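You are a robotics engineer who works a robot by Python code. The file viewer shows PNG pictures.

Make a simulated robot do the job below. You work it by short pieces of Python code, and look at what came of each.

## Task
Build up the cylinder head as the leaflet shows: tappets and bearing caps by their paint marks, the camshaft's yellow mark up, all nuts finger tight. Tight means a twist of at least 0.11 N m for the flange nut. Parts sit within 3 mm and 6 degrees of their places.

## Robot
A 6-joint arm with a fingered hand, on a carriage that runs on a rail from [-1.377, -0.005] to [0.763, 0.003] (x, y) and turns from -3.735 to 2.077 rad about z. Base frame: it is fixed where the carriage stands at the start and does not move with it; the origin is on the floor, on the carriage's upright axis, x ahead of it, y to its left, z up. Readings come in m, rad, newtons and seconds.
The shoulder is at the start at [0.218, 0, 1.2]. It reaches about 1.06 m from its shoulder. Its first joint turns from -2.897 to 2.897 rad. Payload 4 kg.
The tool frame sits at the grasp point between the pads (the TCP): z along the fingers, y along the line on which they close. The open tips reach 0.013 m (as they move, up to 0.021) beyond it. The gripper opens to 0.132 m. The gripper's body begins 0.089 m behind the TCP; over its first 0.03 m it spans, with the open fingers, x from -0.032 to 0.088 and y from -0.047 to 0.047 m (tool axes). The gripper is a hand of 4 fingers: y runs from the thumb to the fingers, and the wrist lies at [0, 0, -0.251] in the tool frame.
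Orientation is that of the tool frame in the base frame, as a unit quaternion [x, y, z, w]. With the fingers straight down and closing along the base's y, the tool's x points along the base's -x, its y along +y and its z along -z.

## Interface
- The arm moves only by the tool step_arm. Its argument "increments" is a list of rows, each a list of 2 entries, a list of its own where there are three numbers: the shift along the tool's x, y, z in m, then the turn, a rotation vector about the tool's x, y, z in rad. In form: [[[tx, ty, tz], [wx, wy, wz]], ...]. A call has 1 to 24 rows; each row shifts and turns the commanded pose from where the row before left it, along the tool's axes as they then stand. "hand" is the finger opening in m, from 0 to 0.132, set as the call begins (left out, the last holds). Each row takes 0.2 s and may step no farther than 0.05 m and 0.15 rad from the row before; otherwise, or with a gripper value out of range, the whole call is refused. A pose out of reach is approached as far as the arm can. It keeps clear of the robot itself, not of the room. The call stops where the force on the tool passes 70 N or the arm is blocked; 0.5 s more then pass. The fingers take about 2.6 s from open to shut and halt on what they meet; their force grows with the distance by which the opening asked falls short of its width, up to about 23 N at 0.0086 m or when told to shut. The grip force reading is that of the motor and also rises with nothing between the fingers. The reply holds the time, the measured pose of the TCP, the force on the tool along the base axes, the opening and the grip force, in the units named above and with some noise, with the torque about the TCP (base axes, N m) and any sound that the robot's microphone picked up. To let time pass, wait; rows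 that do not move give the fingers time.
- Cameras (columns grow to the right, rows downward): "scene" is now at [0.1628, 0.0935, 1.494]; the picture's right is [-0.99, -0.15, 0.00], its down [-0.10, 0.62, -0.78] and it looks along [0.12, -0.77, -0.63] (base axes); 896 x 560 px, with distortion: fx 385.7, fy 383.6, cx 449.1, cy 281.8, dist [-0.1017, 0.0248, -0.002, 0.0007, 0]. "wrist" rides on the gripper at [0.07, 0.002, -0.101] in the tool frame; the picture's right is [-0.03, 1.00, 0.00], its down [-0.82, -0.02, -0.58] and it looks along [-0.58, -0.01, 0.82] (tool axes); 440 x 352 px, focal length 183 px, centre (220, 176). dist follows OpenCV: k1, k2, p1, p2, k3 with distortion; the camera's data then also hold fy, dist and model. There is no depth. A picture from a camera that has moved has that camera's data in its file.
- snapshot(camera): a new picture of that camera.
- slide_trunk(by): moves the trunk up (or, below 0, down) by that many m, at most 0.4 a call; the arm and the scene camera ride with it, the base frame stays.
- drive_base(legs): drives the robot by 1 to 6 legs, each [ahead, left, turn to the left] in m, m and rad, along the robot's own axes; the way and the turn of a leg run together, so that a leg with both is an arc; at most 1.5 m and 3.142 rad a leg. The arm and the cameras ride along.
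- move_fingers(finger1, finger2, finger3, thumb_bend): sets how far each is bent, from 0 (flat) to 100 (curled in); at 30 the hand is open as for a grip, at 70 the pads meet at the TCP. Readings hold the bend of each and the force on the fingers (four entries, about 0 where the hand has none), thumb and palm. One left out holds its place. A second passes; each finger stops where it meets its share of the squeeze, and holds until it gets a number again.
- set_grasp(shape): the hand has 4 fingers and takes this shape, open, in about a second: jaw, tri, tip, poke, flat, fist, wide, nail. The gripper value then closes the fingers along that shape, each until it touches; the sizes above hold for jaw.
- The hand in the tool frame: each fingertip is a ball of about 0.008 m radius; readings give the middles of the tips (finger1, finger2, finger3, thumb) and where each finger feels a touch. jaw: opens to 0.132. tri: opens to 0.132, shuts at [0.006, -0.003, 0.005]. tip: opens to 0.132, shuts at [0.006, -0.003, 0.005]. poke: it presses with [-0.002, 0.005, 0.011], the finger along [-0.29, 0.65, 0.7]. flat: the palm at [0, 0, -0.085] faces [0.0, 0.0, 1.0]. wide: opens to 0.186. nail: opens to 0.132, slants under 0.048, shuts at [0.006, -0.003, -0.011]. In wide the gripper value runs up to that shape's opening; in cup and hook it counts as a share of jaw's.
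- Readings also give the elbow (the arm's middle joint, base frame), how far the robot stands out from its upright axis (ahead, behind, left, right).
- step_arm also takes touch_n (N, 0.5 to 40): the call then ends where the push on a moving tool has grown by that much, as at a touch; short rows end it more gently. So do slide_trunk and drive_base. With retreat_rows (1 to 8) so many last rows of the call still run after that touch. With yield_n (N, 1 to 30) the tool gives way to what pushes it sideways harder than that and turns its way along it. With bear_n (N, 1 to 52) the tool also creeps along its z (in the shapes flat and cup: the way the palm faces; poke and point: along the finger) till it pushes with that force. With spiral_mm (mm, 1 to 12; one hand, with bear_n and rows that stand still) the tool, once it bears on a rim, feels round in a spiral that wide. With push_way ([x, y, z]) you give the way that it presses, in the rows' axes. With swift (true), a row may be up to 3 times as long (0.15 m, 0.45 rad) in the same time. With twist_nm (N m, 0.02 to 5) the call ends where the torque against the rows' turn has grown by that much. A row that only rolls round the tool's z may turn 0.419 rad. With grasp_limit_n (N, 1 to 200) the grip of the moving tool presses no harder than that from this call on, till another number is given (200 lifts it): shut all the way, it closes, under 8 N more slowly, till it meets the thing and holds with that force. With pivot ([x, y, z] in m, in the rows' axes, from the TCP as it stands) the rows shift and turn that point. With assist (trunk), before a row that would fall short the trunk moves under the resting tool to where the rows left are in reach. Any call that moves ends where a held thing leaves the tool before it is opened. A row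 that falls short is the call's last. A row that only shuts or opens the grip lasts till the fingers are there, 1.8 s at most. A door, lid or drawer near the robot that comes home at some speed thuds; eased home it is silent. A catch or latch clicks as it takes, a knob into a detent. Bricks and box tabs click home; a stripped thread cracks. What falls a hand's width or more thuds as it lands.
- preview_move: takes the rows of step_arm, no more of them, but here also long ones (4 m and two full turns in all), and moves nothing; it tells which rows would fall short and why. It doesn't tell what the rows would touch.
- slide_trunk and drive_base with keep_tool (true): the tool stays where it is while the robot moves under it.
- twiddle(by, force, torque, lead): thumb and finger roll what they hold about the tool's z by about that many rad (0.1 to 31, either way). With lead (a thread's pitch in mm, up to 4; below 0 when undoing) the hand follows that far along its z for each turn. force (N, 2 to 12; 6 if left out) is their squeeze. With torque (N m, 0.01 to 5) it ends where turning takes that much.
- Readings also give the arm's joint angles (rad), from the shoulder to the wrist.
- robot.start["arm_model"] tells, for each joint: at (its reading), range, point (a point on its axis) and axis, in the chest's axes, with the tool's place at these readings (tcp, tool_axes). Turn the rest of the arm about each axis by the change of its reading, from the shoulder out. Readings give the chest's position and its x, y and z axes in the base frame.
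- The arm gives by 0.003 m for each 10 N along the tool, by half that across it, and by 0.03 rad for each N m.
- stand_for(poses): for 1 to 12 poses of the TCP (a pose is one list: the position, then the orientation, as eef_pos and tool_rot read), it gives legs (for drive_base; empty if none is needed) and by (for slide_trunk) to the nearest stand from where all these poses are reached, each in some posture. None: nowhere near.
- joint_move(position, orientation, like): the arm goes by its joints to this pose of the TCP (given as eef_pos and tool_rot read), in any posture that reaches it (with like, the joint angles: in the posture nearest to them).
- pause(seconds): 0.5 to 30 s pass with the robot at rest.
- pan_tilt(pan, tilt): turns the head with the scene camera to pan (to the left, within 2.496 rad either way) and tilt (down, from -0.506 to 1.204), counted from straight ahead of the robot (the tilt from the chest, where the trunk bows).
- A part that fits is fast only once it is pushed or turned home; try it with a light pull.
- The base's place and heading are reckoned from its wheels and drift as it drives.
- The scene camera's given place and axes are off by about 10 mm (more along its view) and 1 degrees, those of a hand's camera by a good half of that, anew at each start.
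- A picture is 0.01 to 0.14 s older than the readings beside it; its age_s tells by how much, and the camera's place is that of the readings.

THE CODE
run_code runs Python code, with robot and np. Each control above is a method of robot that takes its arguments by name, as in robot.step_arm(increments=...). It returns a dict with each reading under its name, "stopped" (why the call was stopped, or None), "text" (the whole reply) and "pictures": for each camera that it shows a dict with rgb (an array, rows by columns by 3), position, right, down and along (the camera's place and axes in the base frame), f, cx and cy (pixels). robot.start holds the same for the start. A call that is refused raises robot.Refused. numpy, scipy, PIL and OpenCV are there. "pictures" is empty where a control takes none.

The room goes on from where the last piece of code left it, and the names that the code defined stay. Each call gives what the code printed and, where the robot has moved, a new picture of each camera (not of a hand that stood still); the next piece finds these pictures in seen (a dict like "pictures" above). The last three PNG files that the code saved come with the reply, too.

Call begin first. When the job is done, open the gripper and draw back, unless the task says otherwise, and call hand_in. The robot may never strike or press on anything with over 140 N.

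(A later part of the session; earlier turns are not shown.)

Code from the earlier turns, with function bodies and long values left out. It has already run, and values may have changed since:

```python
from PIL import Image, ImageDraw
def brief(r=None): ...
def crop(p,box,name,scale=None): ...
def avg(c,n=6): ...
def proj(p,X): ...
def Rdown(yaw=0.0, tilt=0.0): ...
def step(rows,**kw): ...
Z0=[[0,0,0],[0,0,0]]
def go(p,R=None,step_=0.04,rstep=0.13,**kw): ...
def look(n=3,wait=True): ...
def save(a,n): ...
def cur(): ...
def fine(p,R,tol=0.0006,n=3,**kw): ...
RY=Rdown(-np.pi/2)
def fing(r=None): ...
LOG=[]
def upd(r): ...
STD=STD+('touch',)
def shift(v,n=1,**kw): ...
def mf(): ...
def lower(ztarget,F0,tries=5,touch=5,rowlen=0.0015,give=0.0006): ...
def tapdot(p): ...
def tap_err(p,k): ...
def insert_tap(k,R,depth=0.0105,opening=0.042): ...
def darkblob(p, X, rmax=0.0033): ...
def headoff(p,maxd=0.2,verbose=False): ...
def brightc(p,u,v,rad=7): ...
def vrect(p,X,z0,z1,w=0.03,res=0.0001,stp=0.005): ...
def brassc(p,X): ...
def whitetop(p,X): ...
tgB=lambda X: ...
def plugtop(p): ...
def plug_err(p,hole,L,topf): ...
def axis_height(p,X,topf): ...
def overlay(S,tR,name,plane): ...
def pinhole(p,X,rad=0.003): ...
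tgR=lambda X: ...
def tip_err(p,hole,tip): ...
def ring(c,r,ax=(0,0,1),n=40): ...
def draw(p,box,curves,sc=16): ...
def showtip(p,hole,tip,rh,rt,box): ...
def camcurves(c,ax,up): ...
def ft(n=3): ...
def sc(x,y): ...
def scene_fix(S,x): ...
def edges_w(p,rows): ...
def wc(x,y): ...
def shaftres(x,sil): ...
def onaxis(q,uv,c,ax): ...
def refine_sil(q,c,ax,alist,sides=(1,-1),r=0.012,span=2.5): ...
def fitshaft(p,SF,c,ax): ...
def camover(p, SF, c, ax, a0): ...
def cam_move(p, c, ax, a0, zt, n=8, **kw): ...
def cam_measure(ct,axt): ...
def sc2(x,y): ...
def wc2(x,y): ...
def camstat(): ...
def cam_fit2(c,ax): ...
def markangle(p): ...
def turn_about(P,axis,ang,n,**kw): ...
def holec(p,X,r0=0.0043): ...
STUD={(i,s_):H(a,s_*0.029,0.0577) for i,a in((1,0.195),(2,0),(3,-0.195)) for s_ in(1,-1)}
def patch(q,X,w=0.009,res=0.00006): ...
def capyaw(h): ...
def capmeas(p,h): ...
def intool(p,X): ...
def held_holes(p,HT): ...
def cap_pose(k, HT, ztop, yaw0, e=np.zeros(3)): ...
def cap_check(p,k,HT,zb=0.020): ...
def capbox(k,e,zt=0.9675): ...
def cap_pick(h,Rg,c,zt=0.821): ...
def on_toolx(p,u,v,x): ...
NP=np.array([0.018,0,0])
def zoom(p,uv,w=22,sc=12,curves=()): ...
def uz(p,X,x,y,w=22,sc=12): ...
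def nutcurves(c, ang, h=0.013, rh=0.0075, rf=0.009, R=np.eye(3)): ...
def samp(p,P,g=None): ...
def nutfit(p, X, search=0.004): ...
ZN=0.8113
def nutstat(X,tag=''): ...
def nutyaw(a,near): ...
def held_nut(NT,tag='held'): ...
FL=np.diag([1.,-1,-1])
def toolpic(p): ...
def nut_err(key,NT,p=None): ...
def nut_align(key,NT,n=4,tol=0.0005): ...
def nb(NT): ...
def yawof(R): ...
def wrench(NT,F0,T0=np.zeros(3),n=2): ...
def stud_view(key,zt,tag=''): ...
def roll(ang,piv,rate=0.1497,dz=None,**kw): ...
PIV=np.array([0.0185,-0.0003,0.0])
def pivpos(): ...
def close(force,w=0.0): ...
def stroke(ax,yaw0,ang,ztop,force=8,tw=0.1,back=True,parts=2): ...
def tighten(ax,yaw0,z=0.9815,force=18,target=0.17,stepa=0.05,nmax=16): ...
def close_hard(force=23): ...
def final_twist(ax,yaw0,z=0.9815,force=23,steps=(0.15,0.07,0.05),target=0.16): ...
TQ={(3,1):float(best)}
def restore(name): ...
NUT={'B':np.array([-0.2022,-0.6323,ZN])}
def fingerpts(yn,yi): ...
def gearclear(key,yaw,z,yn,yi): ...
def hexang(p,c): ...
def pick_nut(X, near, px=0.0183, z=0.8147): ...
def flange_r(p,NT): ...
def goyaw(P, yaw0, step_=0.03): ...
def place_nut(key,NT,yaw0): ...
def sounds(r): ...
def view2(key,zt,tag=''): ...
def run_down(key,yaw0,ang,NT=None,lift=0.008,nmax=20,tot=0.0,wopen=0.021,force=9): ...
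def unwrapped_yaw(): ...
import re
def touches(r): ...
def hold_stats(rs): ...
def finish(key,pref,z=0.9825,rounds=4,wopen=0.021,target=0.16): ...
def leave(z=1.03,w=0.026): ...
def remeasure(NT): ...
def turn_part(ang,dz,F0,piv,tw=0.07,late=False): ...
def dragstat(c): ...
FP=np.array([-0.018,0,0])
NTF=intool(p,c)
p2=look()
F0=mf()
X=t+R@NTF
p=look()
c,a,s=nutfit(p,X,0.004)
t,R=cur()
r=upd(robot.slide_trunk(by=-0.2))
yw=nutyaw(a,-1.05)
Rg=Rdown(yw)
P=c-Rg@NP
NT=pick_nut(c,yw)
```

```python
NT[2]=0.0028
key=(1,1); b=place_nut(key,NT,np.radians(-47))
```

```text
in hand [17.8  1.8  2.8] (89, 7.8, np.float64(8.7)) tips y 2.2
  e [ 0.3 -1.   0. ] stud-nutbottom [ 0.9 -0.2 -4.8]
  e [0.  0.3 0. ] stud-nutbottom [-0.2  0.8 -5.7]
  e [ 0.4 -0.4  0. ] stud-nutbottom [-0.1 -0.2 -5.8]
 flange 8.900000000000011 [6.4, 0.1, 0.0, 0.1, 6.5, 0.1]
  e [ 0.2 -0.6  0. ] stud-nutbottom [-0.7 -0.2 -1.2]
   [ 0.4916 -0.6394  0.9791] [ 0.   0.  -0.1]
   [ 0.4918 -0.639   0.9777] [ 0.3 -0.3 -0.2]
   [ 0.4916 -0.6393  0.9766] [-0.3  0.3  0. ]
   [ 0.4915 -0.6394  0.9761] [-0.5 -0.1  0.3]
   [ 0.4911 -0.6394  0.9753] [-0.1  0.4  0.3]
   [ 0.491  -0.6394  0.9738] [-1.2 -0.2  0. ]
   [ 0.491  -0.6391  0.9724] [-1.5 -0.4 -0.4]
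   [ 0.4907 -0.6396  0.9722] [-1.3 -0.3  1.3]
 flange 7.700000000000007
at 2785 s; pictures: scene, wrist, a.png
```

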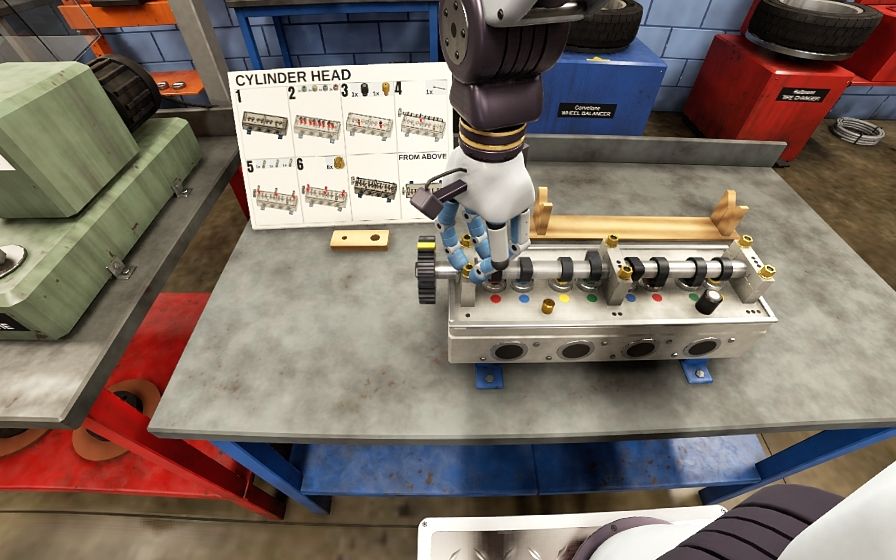

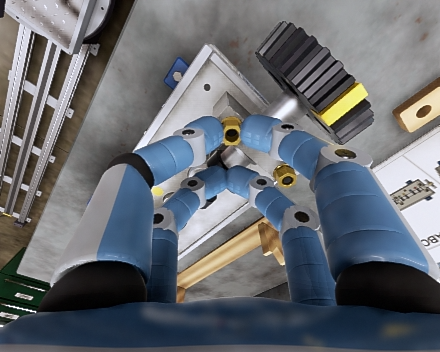

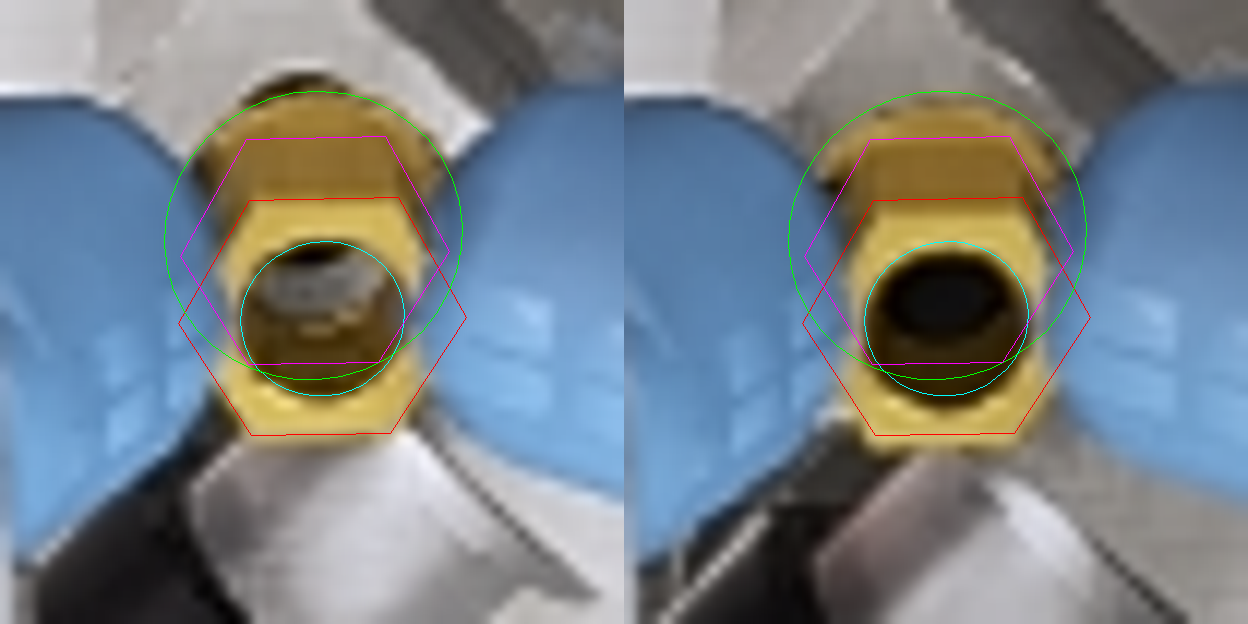

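```python
NT[0]-=0.0004
tot,seated=run_down(key,np.radians(-47),np.radians(120),NT,nmax=12,lift=0.006,wopen=0.020)
if not seated:
    roll(np.radians(60),PIV,dz=0)
    tot,seated=run_down(key,np.radians(-107),np.radians(60),None,nmax=4,lift=0,tot=tot,wopen=0.019)
print(np.degrees(tot),seated)
p,c,a,_,_=view2(key,0.979); print(np.degrees(a))
save(zoom(p,proj(p,c),30,13,nutcurves(c,a,0.0113,0.0074,0.0083)),'a.png')
```

```text
0 total 120  | [-0.5  0.7  0.3] -0.023 z0.9867
 view yaw -47 off [-0.4  0. ] rel 1.7 0.21 164 tool [17.5  0.4  3. ]
1 total 240  | [ 2.  -3.9  0. ] 0.001 z0.9868
 view yaw -47 off [-0.6 -0.2] rel 2.4 0.2 159 tool [17.2  0.6  3. ]
2 total 360  | [-3.1 -3.1  0.3] 0.019 z0.9855
 view yaw -47 off [-0.4 -0.1] rel 2.6 0.24 156 tool [19.   0.4  2.7]
3 total 480  | [ 2.8 -1.  -0. ] 0.014 z0.9849
 view yaw -47 off [-0.1  0. ] rel 4.2 0.22 157 tool [18.1  0.4  3.5]
4 total 600  | [ 2.9 -1.4 -0.3] 0.004 z0.9846
 view yaw -47 off [-0.4 -0.1] rel 5.3 0.21 155 tool [18.2 -0.1  2.5]
5 total 720  | [ 0.4 -1.5  0. ] 0.040 z0.9843
 view yaw -47 off [-0.4 -0.1] rel 3.5 0.21 153 tool [17.1  0.5  3.6]
6 total 840  | [ 1.4 -4.2  0.1] -0.006 z0.9848
 view yaw -47 off [-0.4 -0.1] rel 4.3 0.22 149 tool [18.2 -0.3  3.3]
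7 total 961  | [-0.5 -1.1  0.1] 0.034 z0.9837
 view yaw -47 off [-0.4 -0.1] rel 2.7 0.2 154 tool [17.   0.3  3.9]
8 total 1081  | [-0.1 -4.7 -0. ] 0.022 z0.9837
 view yaw -47 off [-0.3  0. ] rel 1.6 0.24 156 tool [17.7  0.3  2.7]
9 total 1201  | [ 1.1 -3.8 -0.2] -0.013 z0.9826
 view yaw -47 off [-0.3 -0.1] rel 1.9 0.23 156 tool [17.6 -0.2  3.1]
10 total 1321  | [-0.4 -2.4  0.1] 0.017 z0.9826
 view yaw -47 off [-0.3 -0.2] rel 2.0 0.2 156 tool [18.5  0.8  2.5]
11 total 1441  | [ 1.7 -1.7 -1.7] 0.012 z0.9818
 view yaw -107 off [-0.6  0.4] rel 3.2 0.22 147 tool [18.3  0.7  2.8]
   twist stop at 52 [-0.5  2.   0.7] 0.058
0 total 1493  | [-0.5  2.   0.7] 0.058 z0.9830
1492.7957151301562 True
 view yaw -159 off [-1.7  0. ] rel 21.6 0.32 112 tool [18.6 -0.9  3.2]
42.907815938583
at 2959 s; pictures: scene, wrist, a.png
```

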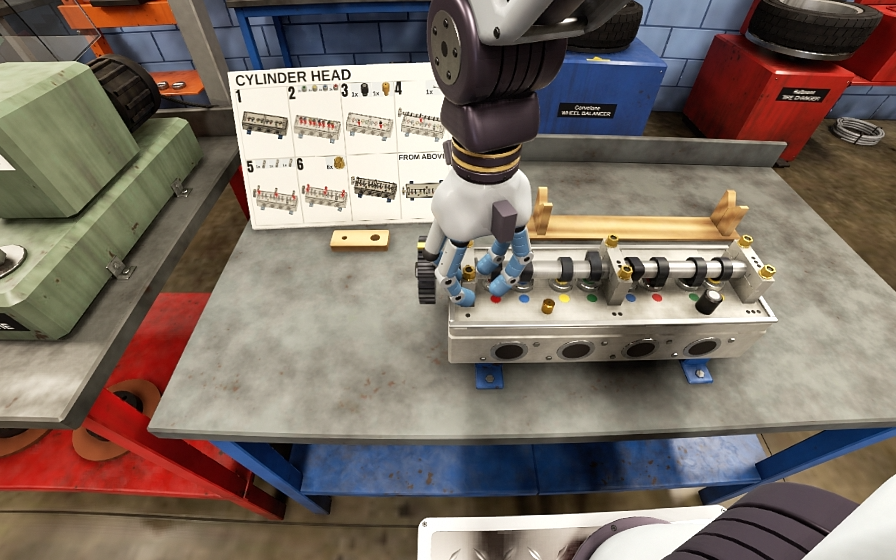

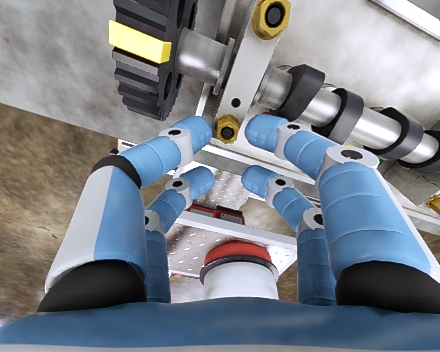

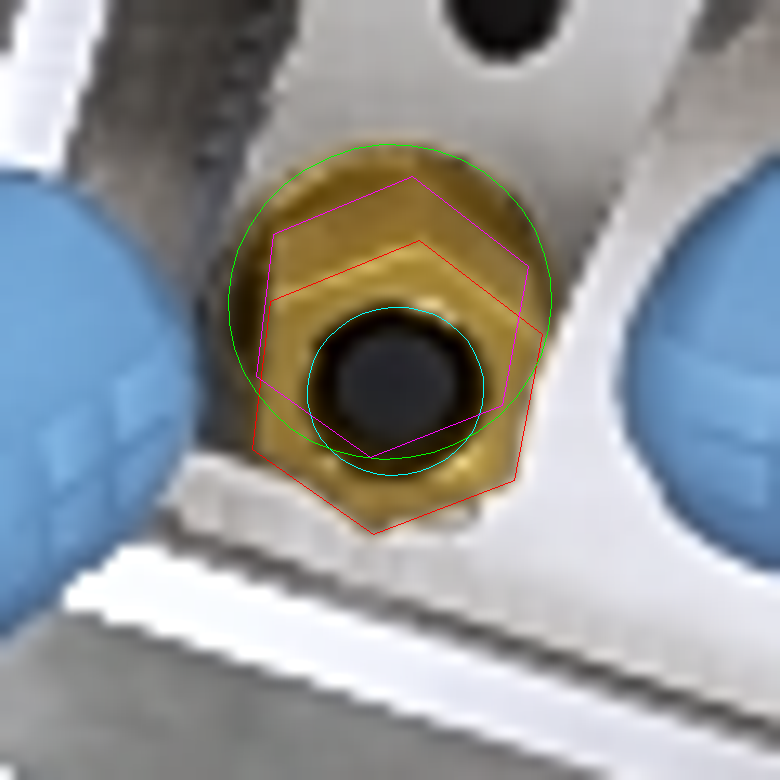

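```python
p,c,a=finish(key,np.radians(-138),z=0.9828,rounds=5,wopen=0.018); print(TQ)
save(zoom(p,proj(p,c),30,13,nutcurves(c,a,0.0113,0.0074,0.0083)),'a.png')
```

```text
view yaw -159 off [-1.7 -0. ] rel 21.9 0.31 115 tool [18.6 -0.9  3.2]
 view yaw -137 off [0.1 0.2] rel 4.8 0.2 138 tool [19.1  0.4  4.7]
 view yaw -134 off [-0.6  0.5] rel 3.9 0.23 137 tool [18.   0.3  2.9]
 view yaw -134 off [-0.3  0.5] rel 1.2 0.2 140 tool [18.6 -0.4  4.2]
 view yaw -134 off [-0.   0.5] rel 2.6 0.21 145 tool [18.5 -0.4  3.7]
 grip [ 0.4898 -0.6395  0.9826] [ 0.8 -0.1  0.4] -0.053 [20.5, 0.0, 0.0, 0.1, 20.6, 0.0]
  8.2 [1.9 0.5 0.3] held 0.052 clean [0.04 0.04] [[17.9, 5.8, 5.2], [18.1, -6.9, 3.7]] [20.4, 0.0, 0.0, 0.0, 22.2]
  12.2 [0.5 0.3 0.5] held 0.101 clean [0.04 0.03] [[18.2, 6.2, 5.1], [18.9, -6.9, 4.3]] [21.8, 0.0, 0.0, 0.0, 22.2]
  15.0 [-0.3 -0.   0.2] held 0.116 clean [0.03 0.03] [[18.1, 5.7, 5.2], [19.0, -6.9, 4.0]] [22.7, 0.1, 0.1, 0.0, 22.2]
  17.6 [0.6 0.8 0.3] held 0.122 clean [0.04 0.03] [[18.1, 6.1, 5.2], [19.6, -6.8, 4.1]] [21.9, 0.1, 0.1, 0.0, 22.7]
  20.8 [ 0.6  1.3 -0.9] held 0.111 clean [0.04 0.03] [[18.0, 6.3, 5.1], [20.2, -7.0, 4.2]] [21.7, 0.0, 0.0, 0.0, 22.8]
 view yaw -156 off [-0.2  0.2] rel 14.1 0.17 102 tool [18.1 -0.6  4.2]
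 nut turned 9.5 top 0.122
 view yaw -141 off [0.7 0.1] rel -1.2 0.13 126 tool [20.4  1.   3.5]
 view yaw -145 off [ 0.5 -0.1] rel 16.6 0.12 119 tool [19.2  0.2  4.1]
 grip [ 0.491  -0.6384  0.9825] [1.7 0.9 0.1] -0.005 [20.3, 0.1, 0.1, 0.1, 22.0, 0.0]
  8.5 [ 3.6 -0.2  0.1] held 0.060 clean [0.03 0.  ] [[18.0, 7.2, 3.8], [18.2, -6.0, 5.1]] [21.0, 0.0, 0.0, 0.1, 23.7]
  12.5 [ 2.5 -1.4 -0. ] held 0.120 clean [ 0.04 -0.02] [[18.1, 7.0, 3.8], [18.3, -6.9, 5.0]] [22.2, 0.0, 0.1, 0.0, 23.5]
  15.4 [ 0.1  0.1 -0. ] held 0.127 clean [ 0.04 -0.03] [[18.0, 7.0, 4.1], [19.0, -6.2, 5.0]] [22.7, 0.0, 0.0, 0.1, 22.8]
  17.9 [2.4 1.  0. ] held 0.135 clean [ 0.02 -0.01] [[17.4, 7.0, 3.9], [19.1, -7.0, 5.0]] [22.4, 0.0, 0.0, 0.0, 24.8]
  21.0 [0.1 0.9 0. ] held 0.155 clean [ 0.05 -0.02] [[18.0, 7.0, 4.2], [19.2, -7.2, 4.9]] [23.5, 0.0, 0.0, 0.0, 23.9]
 view yaw -166 off [-0.   0.4] rel 14.8 0.32 139 tool [19.4 -0.4  4.2]
 nut turned 8.7 top 0.155
{(3, 1): 0.17675246252921198, (3, -1): 0.16, (2, 1): 0.167, (2, -1): 0.164, (1, -1): 0.162, (1, 1): 0.155}
at 3035 s; pictures: scene, wrist, a.png
```

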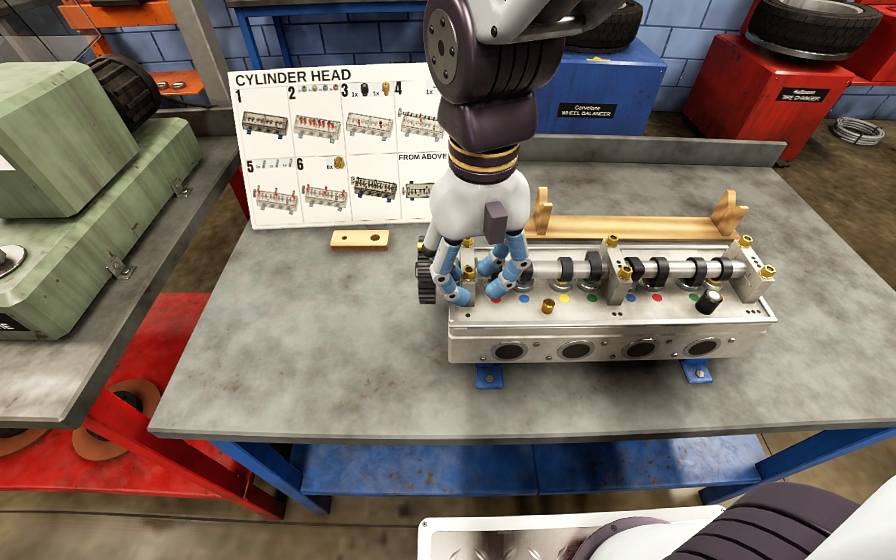

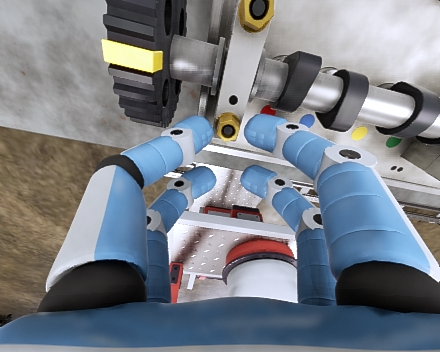

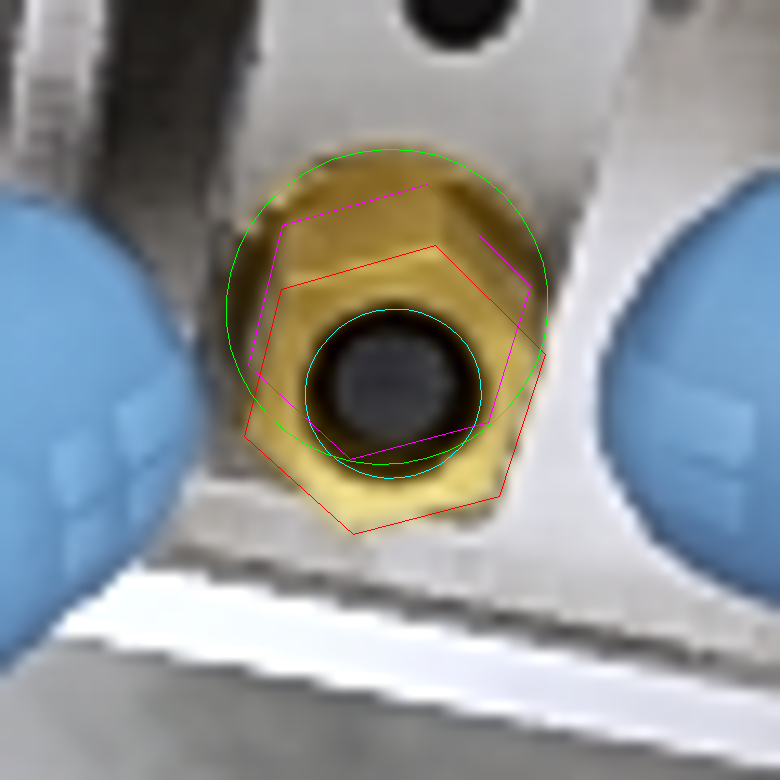

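```python
TQ1=dict(TQ); TQ={}
p,c,a=finish((1,1),np.radians(-148),z=0.9824,rounds=1,wopen=0.018,target=0.17); print(TQ)
def visit(key,yaw,z=0.9835,w=0.021):
    leave(z=1.03,w=w); Rr=Rdown(yaw); P=np.array([*STUD[key][:2],1.03])-Rr@PIV; goyaw(P,yaw)
    P[2]=0.997; go(P,Rr,step_=0.01,touch_n=6); fine(P,Rr,n=2,touch_n=6); P[2]=z; r=go(P,Rr,step_=0.004,touch_n=5); assert not r['stopped']
visit((3,1),np.radians(-163)); p,c,a=finish((3,1),np.radians(-170),z=0.9822,rounds=2,target=0.165); print(TQ)
visit((3,-1),np.radians(15)); p,c,a=finish((3,-1),np.radians(8),z=0.9822,rounds=2,target=0.165); print(TQ)
```

```text
view yaw -166 off [-0.   0.4] rel 14.5 0.33 140 tool [19.4 -0.4  4.2]
 view yaw -152 off [ 1.6 -0.8] rel -0.4 0.2 100 tool [19.1 -0.1  3.7]
 view yaw -155 off [-0.3 -0.3] rel 4.0 0.14 114 tool [19.8  0.5  3.1]
 view yaw -155 off [ 0.1 -0.7] rel 5.3 0.14 112 tool [19.   0.1  2.6]
 grip [ 0.4906 -0.6392  0.9814] [ 1.1  0.8 -0.3] -0.02 [23.0, 0.0, 0.0, 0.0, 23.1, 0.0]
  8.0 [ 2.7  1.1 -0.3] held 0.083 clean [0.04 0.03] [[18.0, 7.1, 5.1], [18.7, -6.0, 5.0]] [21.4, 0.1, 0.0, 0.0, 23.9]
  12.1 [ 0.9  0.8 -0.3] held 0.091 clean [0.04 0.02] [[18.3, 7.0, 5.0], [18.9, -5.9, 5.2]] [23.0, 0.0, 0.0, 0.0, 24.1]
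  14.8 [ 2.6  1.5 -0.2] held 0.162 clean [0.06 0.01] [[18.1, 6.9, 4.8], [19.1, -6.9, 5.2]] [22.7, 0.1, 0.0, 0.0, 25.4]
  17.6 [ 2.5  0.9 -0.4] held 0.174 clean [0.05 0.01] [[17.9, 7.0, 4.9], [19.2, -6.6, 5.3]] [22.9, 0.1, 0.0, 0.0, 25.4]
 view yaw -172 off [0.2 0.3] rel 14.7 0.3 145 tool [18.6 -0.7  3.4]
 nut turned 5.6 top 0.174
{(1, 1): 0.174}
 view yaw -163 off [ 0.4 -0.4] rel -0.4 0.28 115 tool [18.1  0.1  4.7]
 view yaw -163 off [-0.2 -0.5] rel -1.3 0.36 113 tool [18.8 -0.2  3.8]
 view yaw -167 off [-0.1 -0.5] rel 1.4 0.32 115 tool [18.1 -0.   2.3]
 view yaw -167 off [ 0.4 -0.4] rel 1.9 0.3 117 tool [18.4 -0.4  3.4]
 grip [ 0.1006 -0.6413  0.9822] [0.9 0.3 0.1] -0.063 [21.9, 0.0, 0.1, 0.0, 22.5, 0.0]
  8.1 [ 0.6 -2.6  0.3] held 0.092 clean [0.02 0.02] [[17.8, 6.0, 5.9], [18.6, -7.2, 5.1]] [23.9, 0.1, 0.0, 0.1, 23.5]
  12.2 [ 0.1 -2.3  0.3] held 0.157 clean [0.05 0.01] [[17.6, 7.0, 6.0], [18.8, -7.0, 5.0]] [24.9, 0.0, 0.0, 0.1, 24.2]
  14.9 [-1.1 -1.   0.2] held 0.129 clean [0.05 0.01] [[18.2, 6.8, 5.7], [18.8, -6.9, 5.2]] [24.3, 0.0, 0.0, 0.0, 22.9]
  17.8 [-0.4 -0.5  0.2] held 0.171 clean [0.05 0.01] [[17.0, 6.9, 6.0], [19.0, -7.1, 5.0]] [24.3, 0.1, 0.1, 0.0, 23.6]
 view yaw 175 off [ 0.  -0.4] rel 14.5 0.22 116 tool [18.6 -0.4  3.6]
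 nut turned 6.0 top 0.171
{(1, 1): 0.174, (3, 1): 0.171}
 view yaw 15 off [ 0.  -0.8] rel 1.1 0.14 106 tool [18.4  0.   3.8]
 view yaw 16 off [ 0.  -0.9] rel -0.0 0.22 101 tool [16.6 -0.7  4.1]
 view yaw 13 off [ 0.2 -0.5] rel 1.3 0.3 103 tool [17.8 -1.2  2.5]
 view yaw 13 off [ 0.  -0.9] rel -0.2 0.3 97 tool [18.  -0.7  3.1]
 grip [ 0.1006 -0.6991  0.9824] [-1.1 -0.4  0.1] -0.001 [20.0, 0.0, 0.0, 0.0, 21.2, 0.0]
  8.0 [0.1 2.6 0.2] held 0.084 clean [-0.01 -0.  ] [[18.0, 5.8, 5.0], [18.2, -7.3, 4.8]] [22.2, 0.0, 0.1, 0.1, 21.6]
  12.1 [-0.4  1.9  0. ] held 0.166 clean [0.   0.01] [[18.1, 7.1, 5.0], [18.9, -7.1, 5.2]] [22.5, 0.0, 0.1, 0.0, 22.5]
 view yaw 1 off [-0.1 -0.7] rel 15.3 0.26 97 tool [18.6 -0.6  2.6]
 nut turned -0.8 top 0.166
{(1, 1): 0.174, (3, 1): 0.171, (3, -1): 0.166}
at 3150 s; pictures: scene, wrist
```

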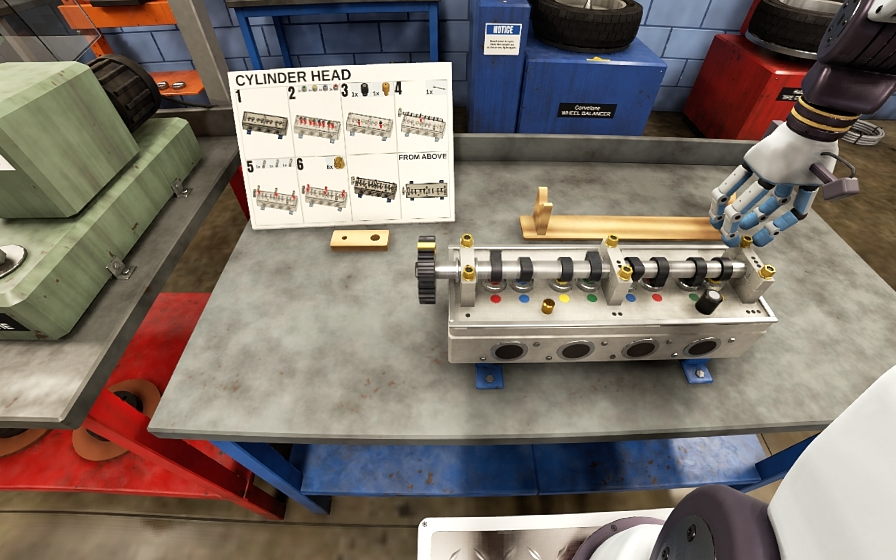

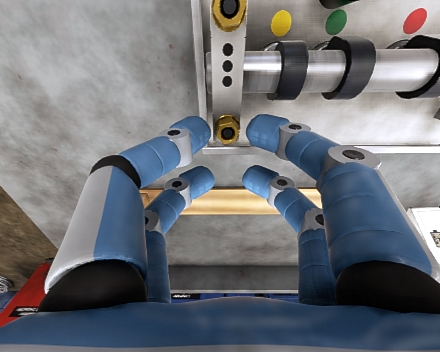

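```python
visit((2,-1),np.radians(10)); p,c,a=finish((2,-1),np.radians(8),z=0.9822,rounds=2,target=0.16); print(TQ)
visit((2,1),np.radians(-160)); p,c,a=finish((2,1),np.radians(-165),z=0.9824,rounds=2,target=0.16); print(TQ)
visit((1,-1),np.radians(-18),w=0.019); p,c,a=finish((1,-1),np.radians(-28),z=0.9824,rounds=2,wopen=0.018,target=0.16); print(TQ)
```

```text
view yaw 10 off [ 0.1 -0.5] rel 0.2 0.26 140 tool [17.1  0.5  4.3]
 view yaw 11 off [ 0.1 -0.7] rel 0.9 0.19 134 tool [17.3 -0.9  4.7]
 view yaw 9 off [-0.  -0.8] rel 2.7 0.29 133 tool [17.1 -1.3  2.9]
 view yaw 9 off [ 0.1 -0.7] rel 2.9 0.23 124 tool [18.1 -0.2  3.6]
 grip [ 0.2953 -0.6975  0.9821] [-1.2  0.4 -0. ] 0.01 [19.6, 0.0, 0.0, 0.0, 20.2, 0.1]
  8.2 [ 0.   1.6 -0. ] held 0.087 clean [-0.04  0.  ] [[17.7, 6.6, 3.9], [19.2, -7.2, 5.0]] [21.9, 0.0, 0.2, 0.0, 21.2]
  12.1 [1.1 1.1 0. ] held 0.155 clean [-0.04  0.01] [[16.8, 7.1, 4.0], [19.0, -7.2, 5.1]] [23.7, 0.1, 0.0, 0.1, 22.0]
  15.2 [-0.6 -0.2 -0. ] held 0.177 clean [-0.03  0.03] [[16.9, 6.9, 4.1], [18.8, -7.1, 5.1]] [23.0, 0.0, 0.0, 0.0, 23.5]
 view yaw -7 off [-0.3 -0.4] rel 13.7 0.26 135 tool [18.1 -0.4  2.7]
 nut turned 4.3 top 0.177
{(1, 1): 0.174, (3, 1): 0.171, (3, -1): 0.166, (2, -1): 0.177}
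 view yaw -160 off [ 0.2 -0.5] rel -3.9 0.05 111 tool [19.4  0.5  5.3]
 view yaw -163 off [ 0.  -0.2] rel 2.6 0.16 118 tool [19.7  0.5  4.5]
 view yaw -163 off [-0.  -0.3] rel 5.0 0.17 115 tool [18.7  0.1  3.7]
 grip [ 0.2964 -0.64    0.9822] [ 1.2  0.5 -0.3] 0.021 [19.9, 0.0, 0.1, 0.0, 21.3, 0.0]
  7.9 [ 2.9  1.1 -0.2] held 0.120 clean [ 0.05 -0.  ] [[18.1, 7.0, 4.0], [18.6, -5.9, 4.9]] [20.7, 0.1, 0.0, 0.0, 23.9]
  12.1 [ 1.7  0.6 -0.2] held 0.151 clean [ 0.05 -0.  ] [[17.1, 7.9, 4.1], [19.0, -6.1, 5.2]] [22.6, 0.0, 0.0, 0.0, 24.3]
  15.1 [ 1.9  0.3 -0.3] held 0.182 clean [-0.01 -0.  ] [[16.8, 8.0, 4.3], [19.2, -6.0, 4.9]] [22.8, 0.0, 0.1, 0.0, 24.9]
 view yaw -178 off [ 0.1 -0.1] rel 16.0 0.31 147 tool [18.7  0.   3. ]
 nut turned 1.5 top 0.182
{(1, 1): 0.174, (3, 1): 0.171, (3, -1): 0.166, (2, -1): 0.177, (2, 1): 0.182}
 view yaw -18 off [-0.  -0.4] rel 5.2 0.16 124 tool [17.1 -0.4  3.6]
 view yaw -12 off [-0.2 -0.2] rel 1.6 0.2 117 tool [17.7 -0.7  3.6]
 view yaw -13 off [ 0.1 -0.3] rel -0.6 0.2 125 tool [17.9  0.1  3.8]
 grip [ 0.4909 -0.6969  0.9822] [-0.7  0.8 -0.3] -0.006 [20.5, 0.1, 0.0, 0.0, 20.8, 0.0]
  8.2 [ 0.2  1.6 -0.1] held 0.130 clean [-0.04  0.02] [[17.2, 6.9, 4.8], [18.5, -6.2, 4.7]] [23.0, 0.1, 0.0, 0.0, 23.4]
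  12.0 [-0.2  1.2 -0.1] held 0.173 clean [-0.04  0.02] [[17.2, 6.9, 4.9], [19.0, -6.2, 5.1]] [23.7, 0.0, 0.0, 0.1, 23.9]
 view yaw -26 off [-0.1 -0.2] rel 7.6 0.11 135 tool [18.1  0.2  3.5]
 nut turned 7.3 top 0.173
{(1, 1): 0.174, (3, 1): 0.171, (3, -1): 0.166, (2, -1): 0.177, (2, 1): 0.182, (1, -1): 0.173}
at 3259 s; pictures: scene, wrist
```

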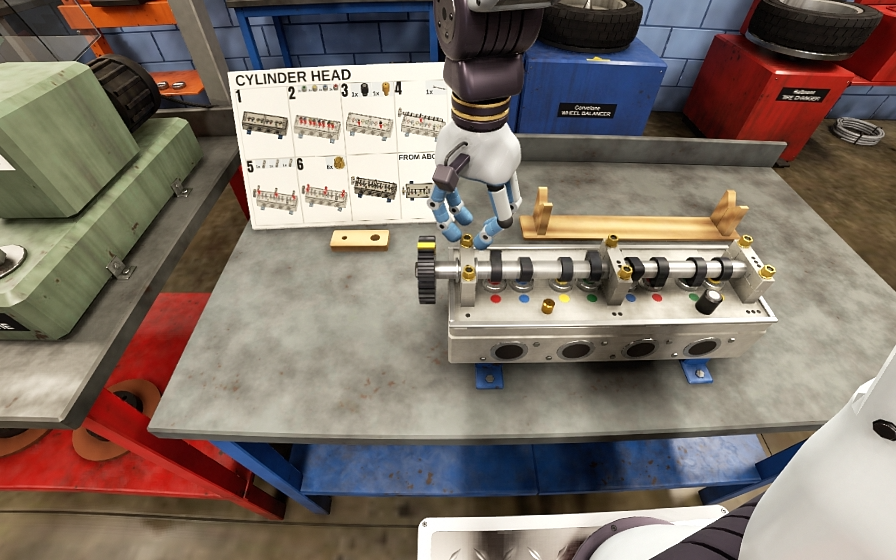

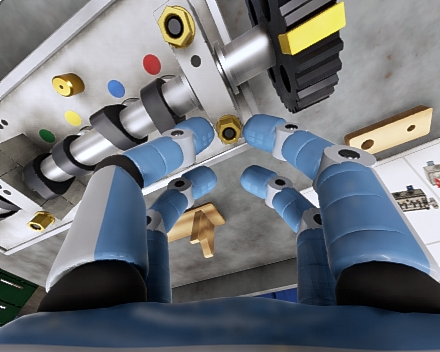

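```python
leave(z=1.04,w=0.10)
goyaw([0.56,-0.668,1.04],-np.pi/2); fine([0.56,-0.668,1.04],RY); pm=look(); print(markangle(pm))
go([0.59,-0.668,1.04],RY); pm2=look(); print(markangle(pm2))
FV=[]
for x in (0.46,0.30,0.14):
    goyaw([x,-0.69,1.05],0.0); FV.append(look())
ims=[]
for q,k in zip(FV,(1,2,3)):
    e=headoff(q,0.3); e=np.zeros(3) if e is None else e
    cv=[(capbox(k,e),(255,0,0))]+[(ring(STUD[(k,s)]+e+[0,0,0.001],0.0043),(0,255,0)) for s in (1,-1)]
    ims.append(draw(q,(70,20,370,220),cv,3))
save(np.vstack([np.hstack(ims[:2]),np.hstack([ims[2],np.array(Image.fromarray(pm['rgb']).crop((70,60,370,260)).resize((900,600),Image.BICUBIC))])]),'a.png')
seen_l=set()
for r in LOG:
    if r['time']>815:
        for l in r['text'].split('\n'):
            h=l.split(':')[0]
            if h not in STD: seen_l.add(re.sub(r'[-\d.]+','#',l)[:110])
print(seen_l)
```

```text
(np.float64(-0.04740303074971044), np.float64(9.1), array([ 0.0003, -0.0008, -0.    ]))
(np.float64(0.8428751418505481), np.float64(9.1), array([ 0.0003, -0.0007,  0.    ]))
{'fingers rolled: #', 'out of reach, approached as far as the arm can: row # (row #: joint # at its end (# is at the shoulder); short', 'strokes: #', 'stopped in row #: the torque grew by the amount asked; the commanded pose is now the measured one', 'stopped in row #: the force on the tool changed by as much as was asked; the commanded pose now lies on the ro', 'stopped in row #: the held thing left the tool; the commanded pose is now the measured one', 'stopped: the jaws are shut, and hold nothing'}
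at 3277 s; pictures: scene, wrist, a.png
```

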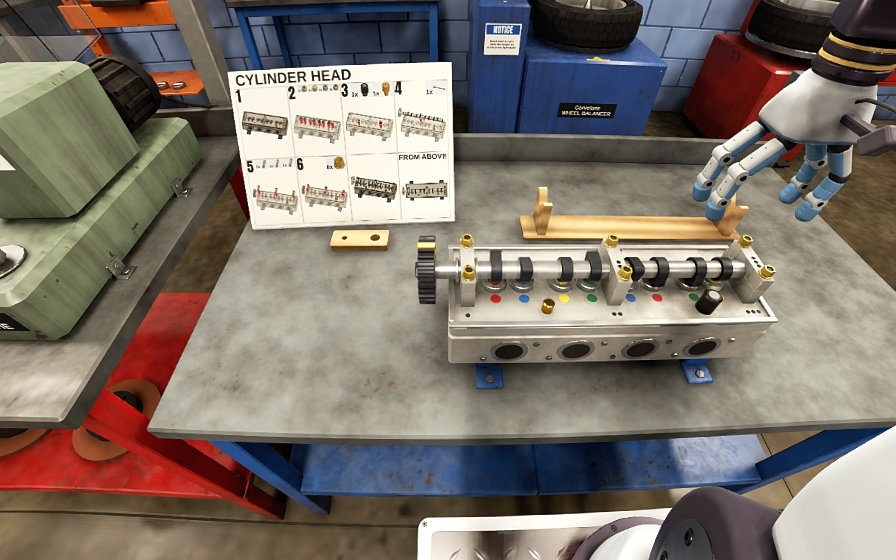

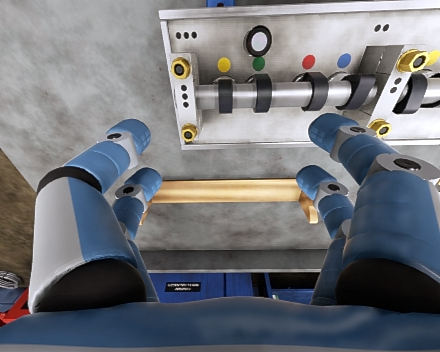

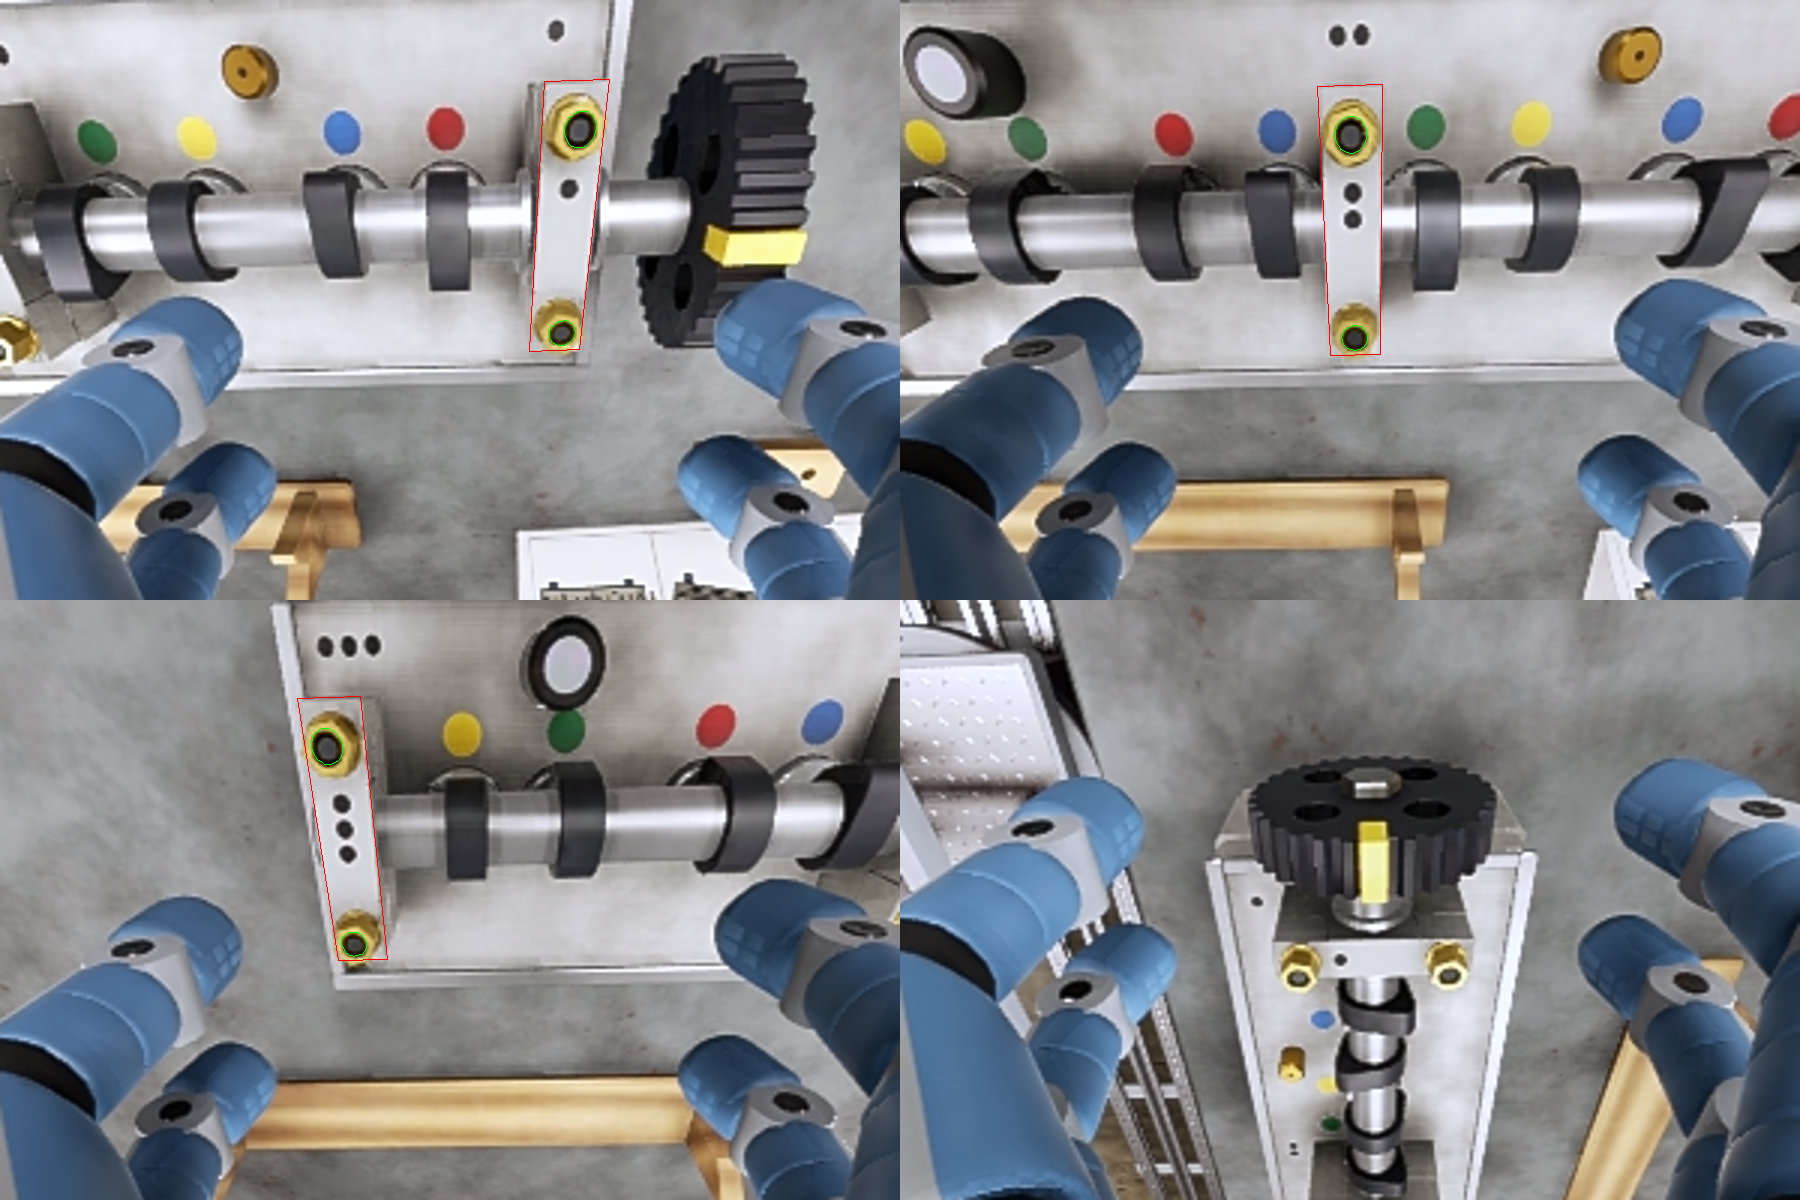

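```python
t,R=cur(); go([t[0],t[1],1.12],R,hand=0.12); go([-0.08,-0.56,1.14],Rdown(-0.6)); upd(robot.pause(seconds=2.0)); brief()
S=avg('scene',5); crop(S,(395,215,800,400),'a.png',4.4)
```

```text
t 3281.7 pos [-0.08, -0.5591, 1.1408] z [-0.002 -0.005 -1.   ] y [ 0.825 -0.566  0.002] F [0.1, 0.1, 1.1] T [-0.01, -0.03, 0.01] w 0.1195 gf 0.1 stop None
at 3282 s; pictures: scene, wrist, a.png
```

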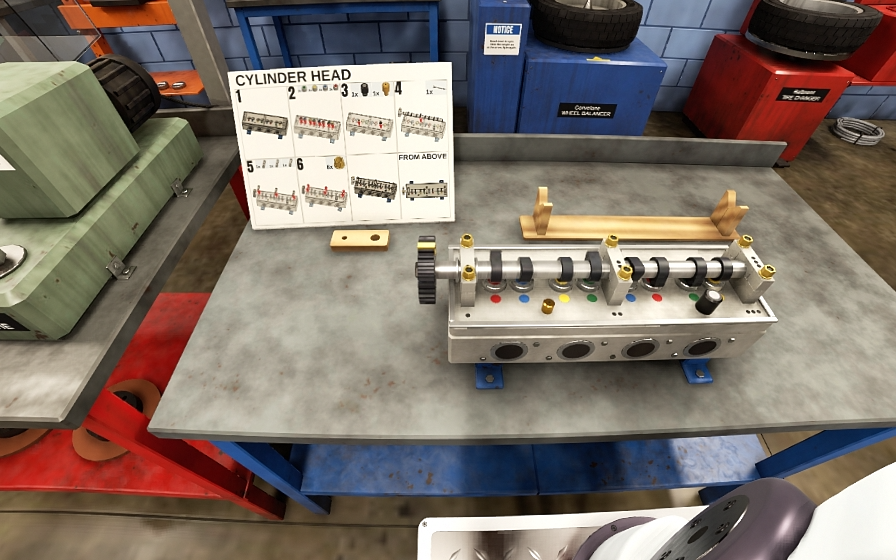

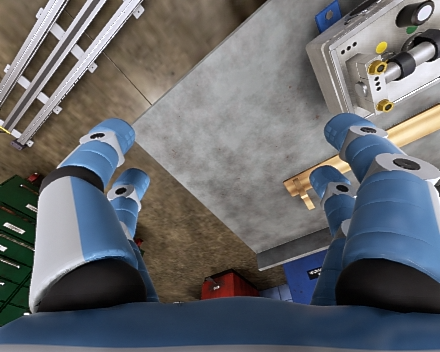

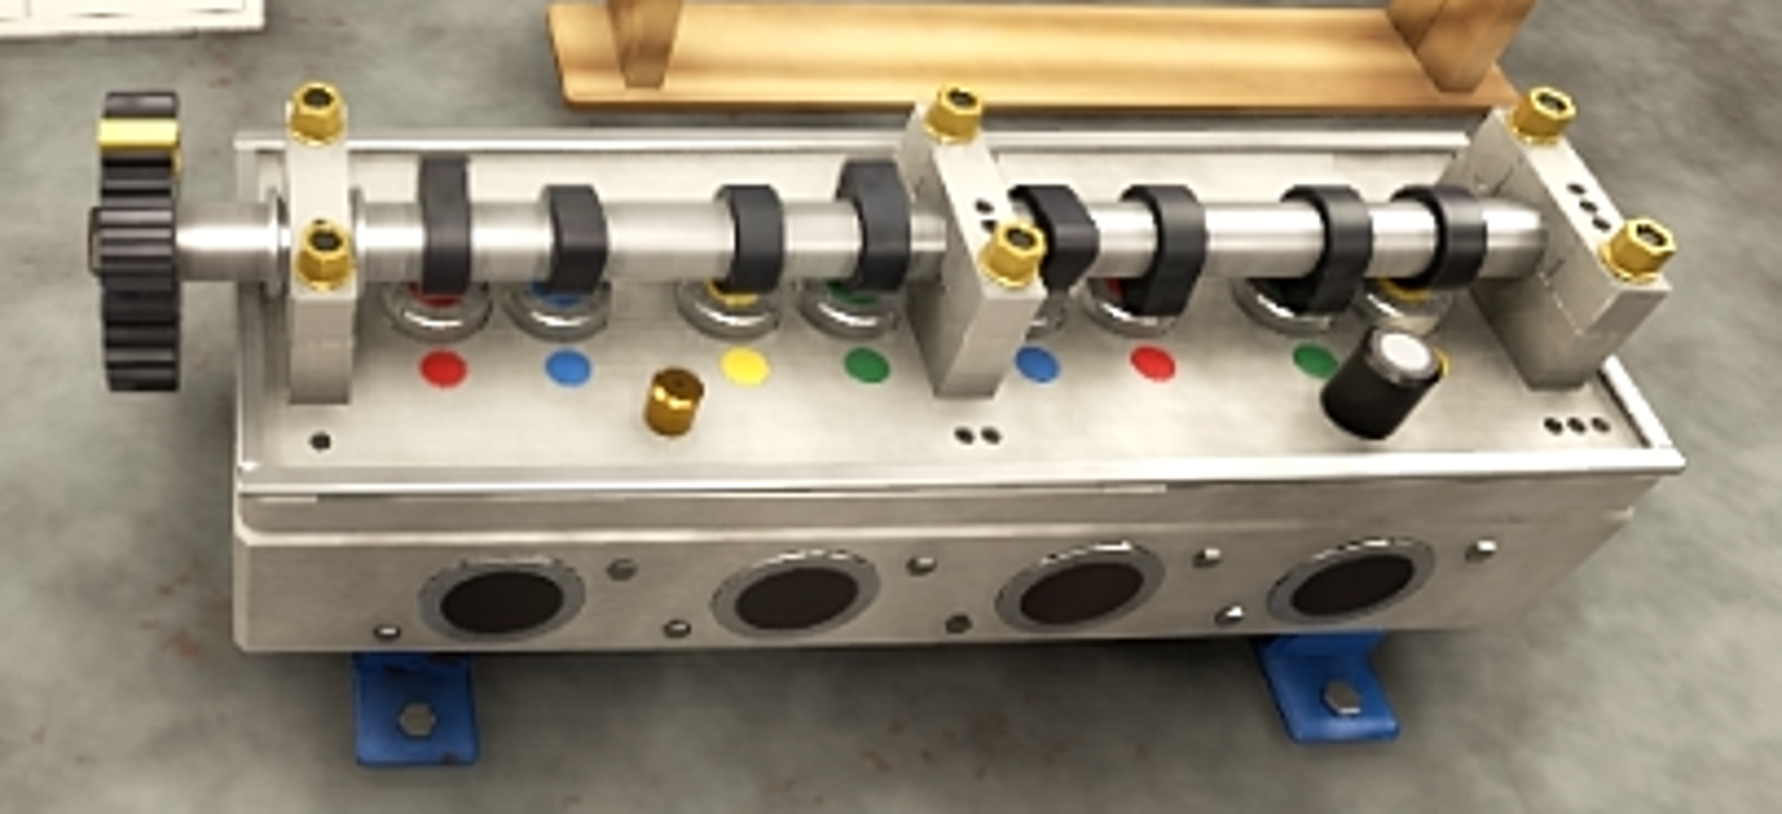

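Request:
hand_in()

```text
Handed in.
```

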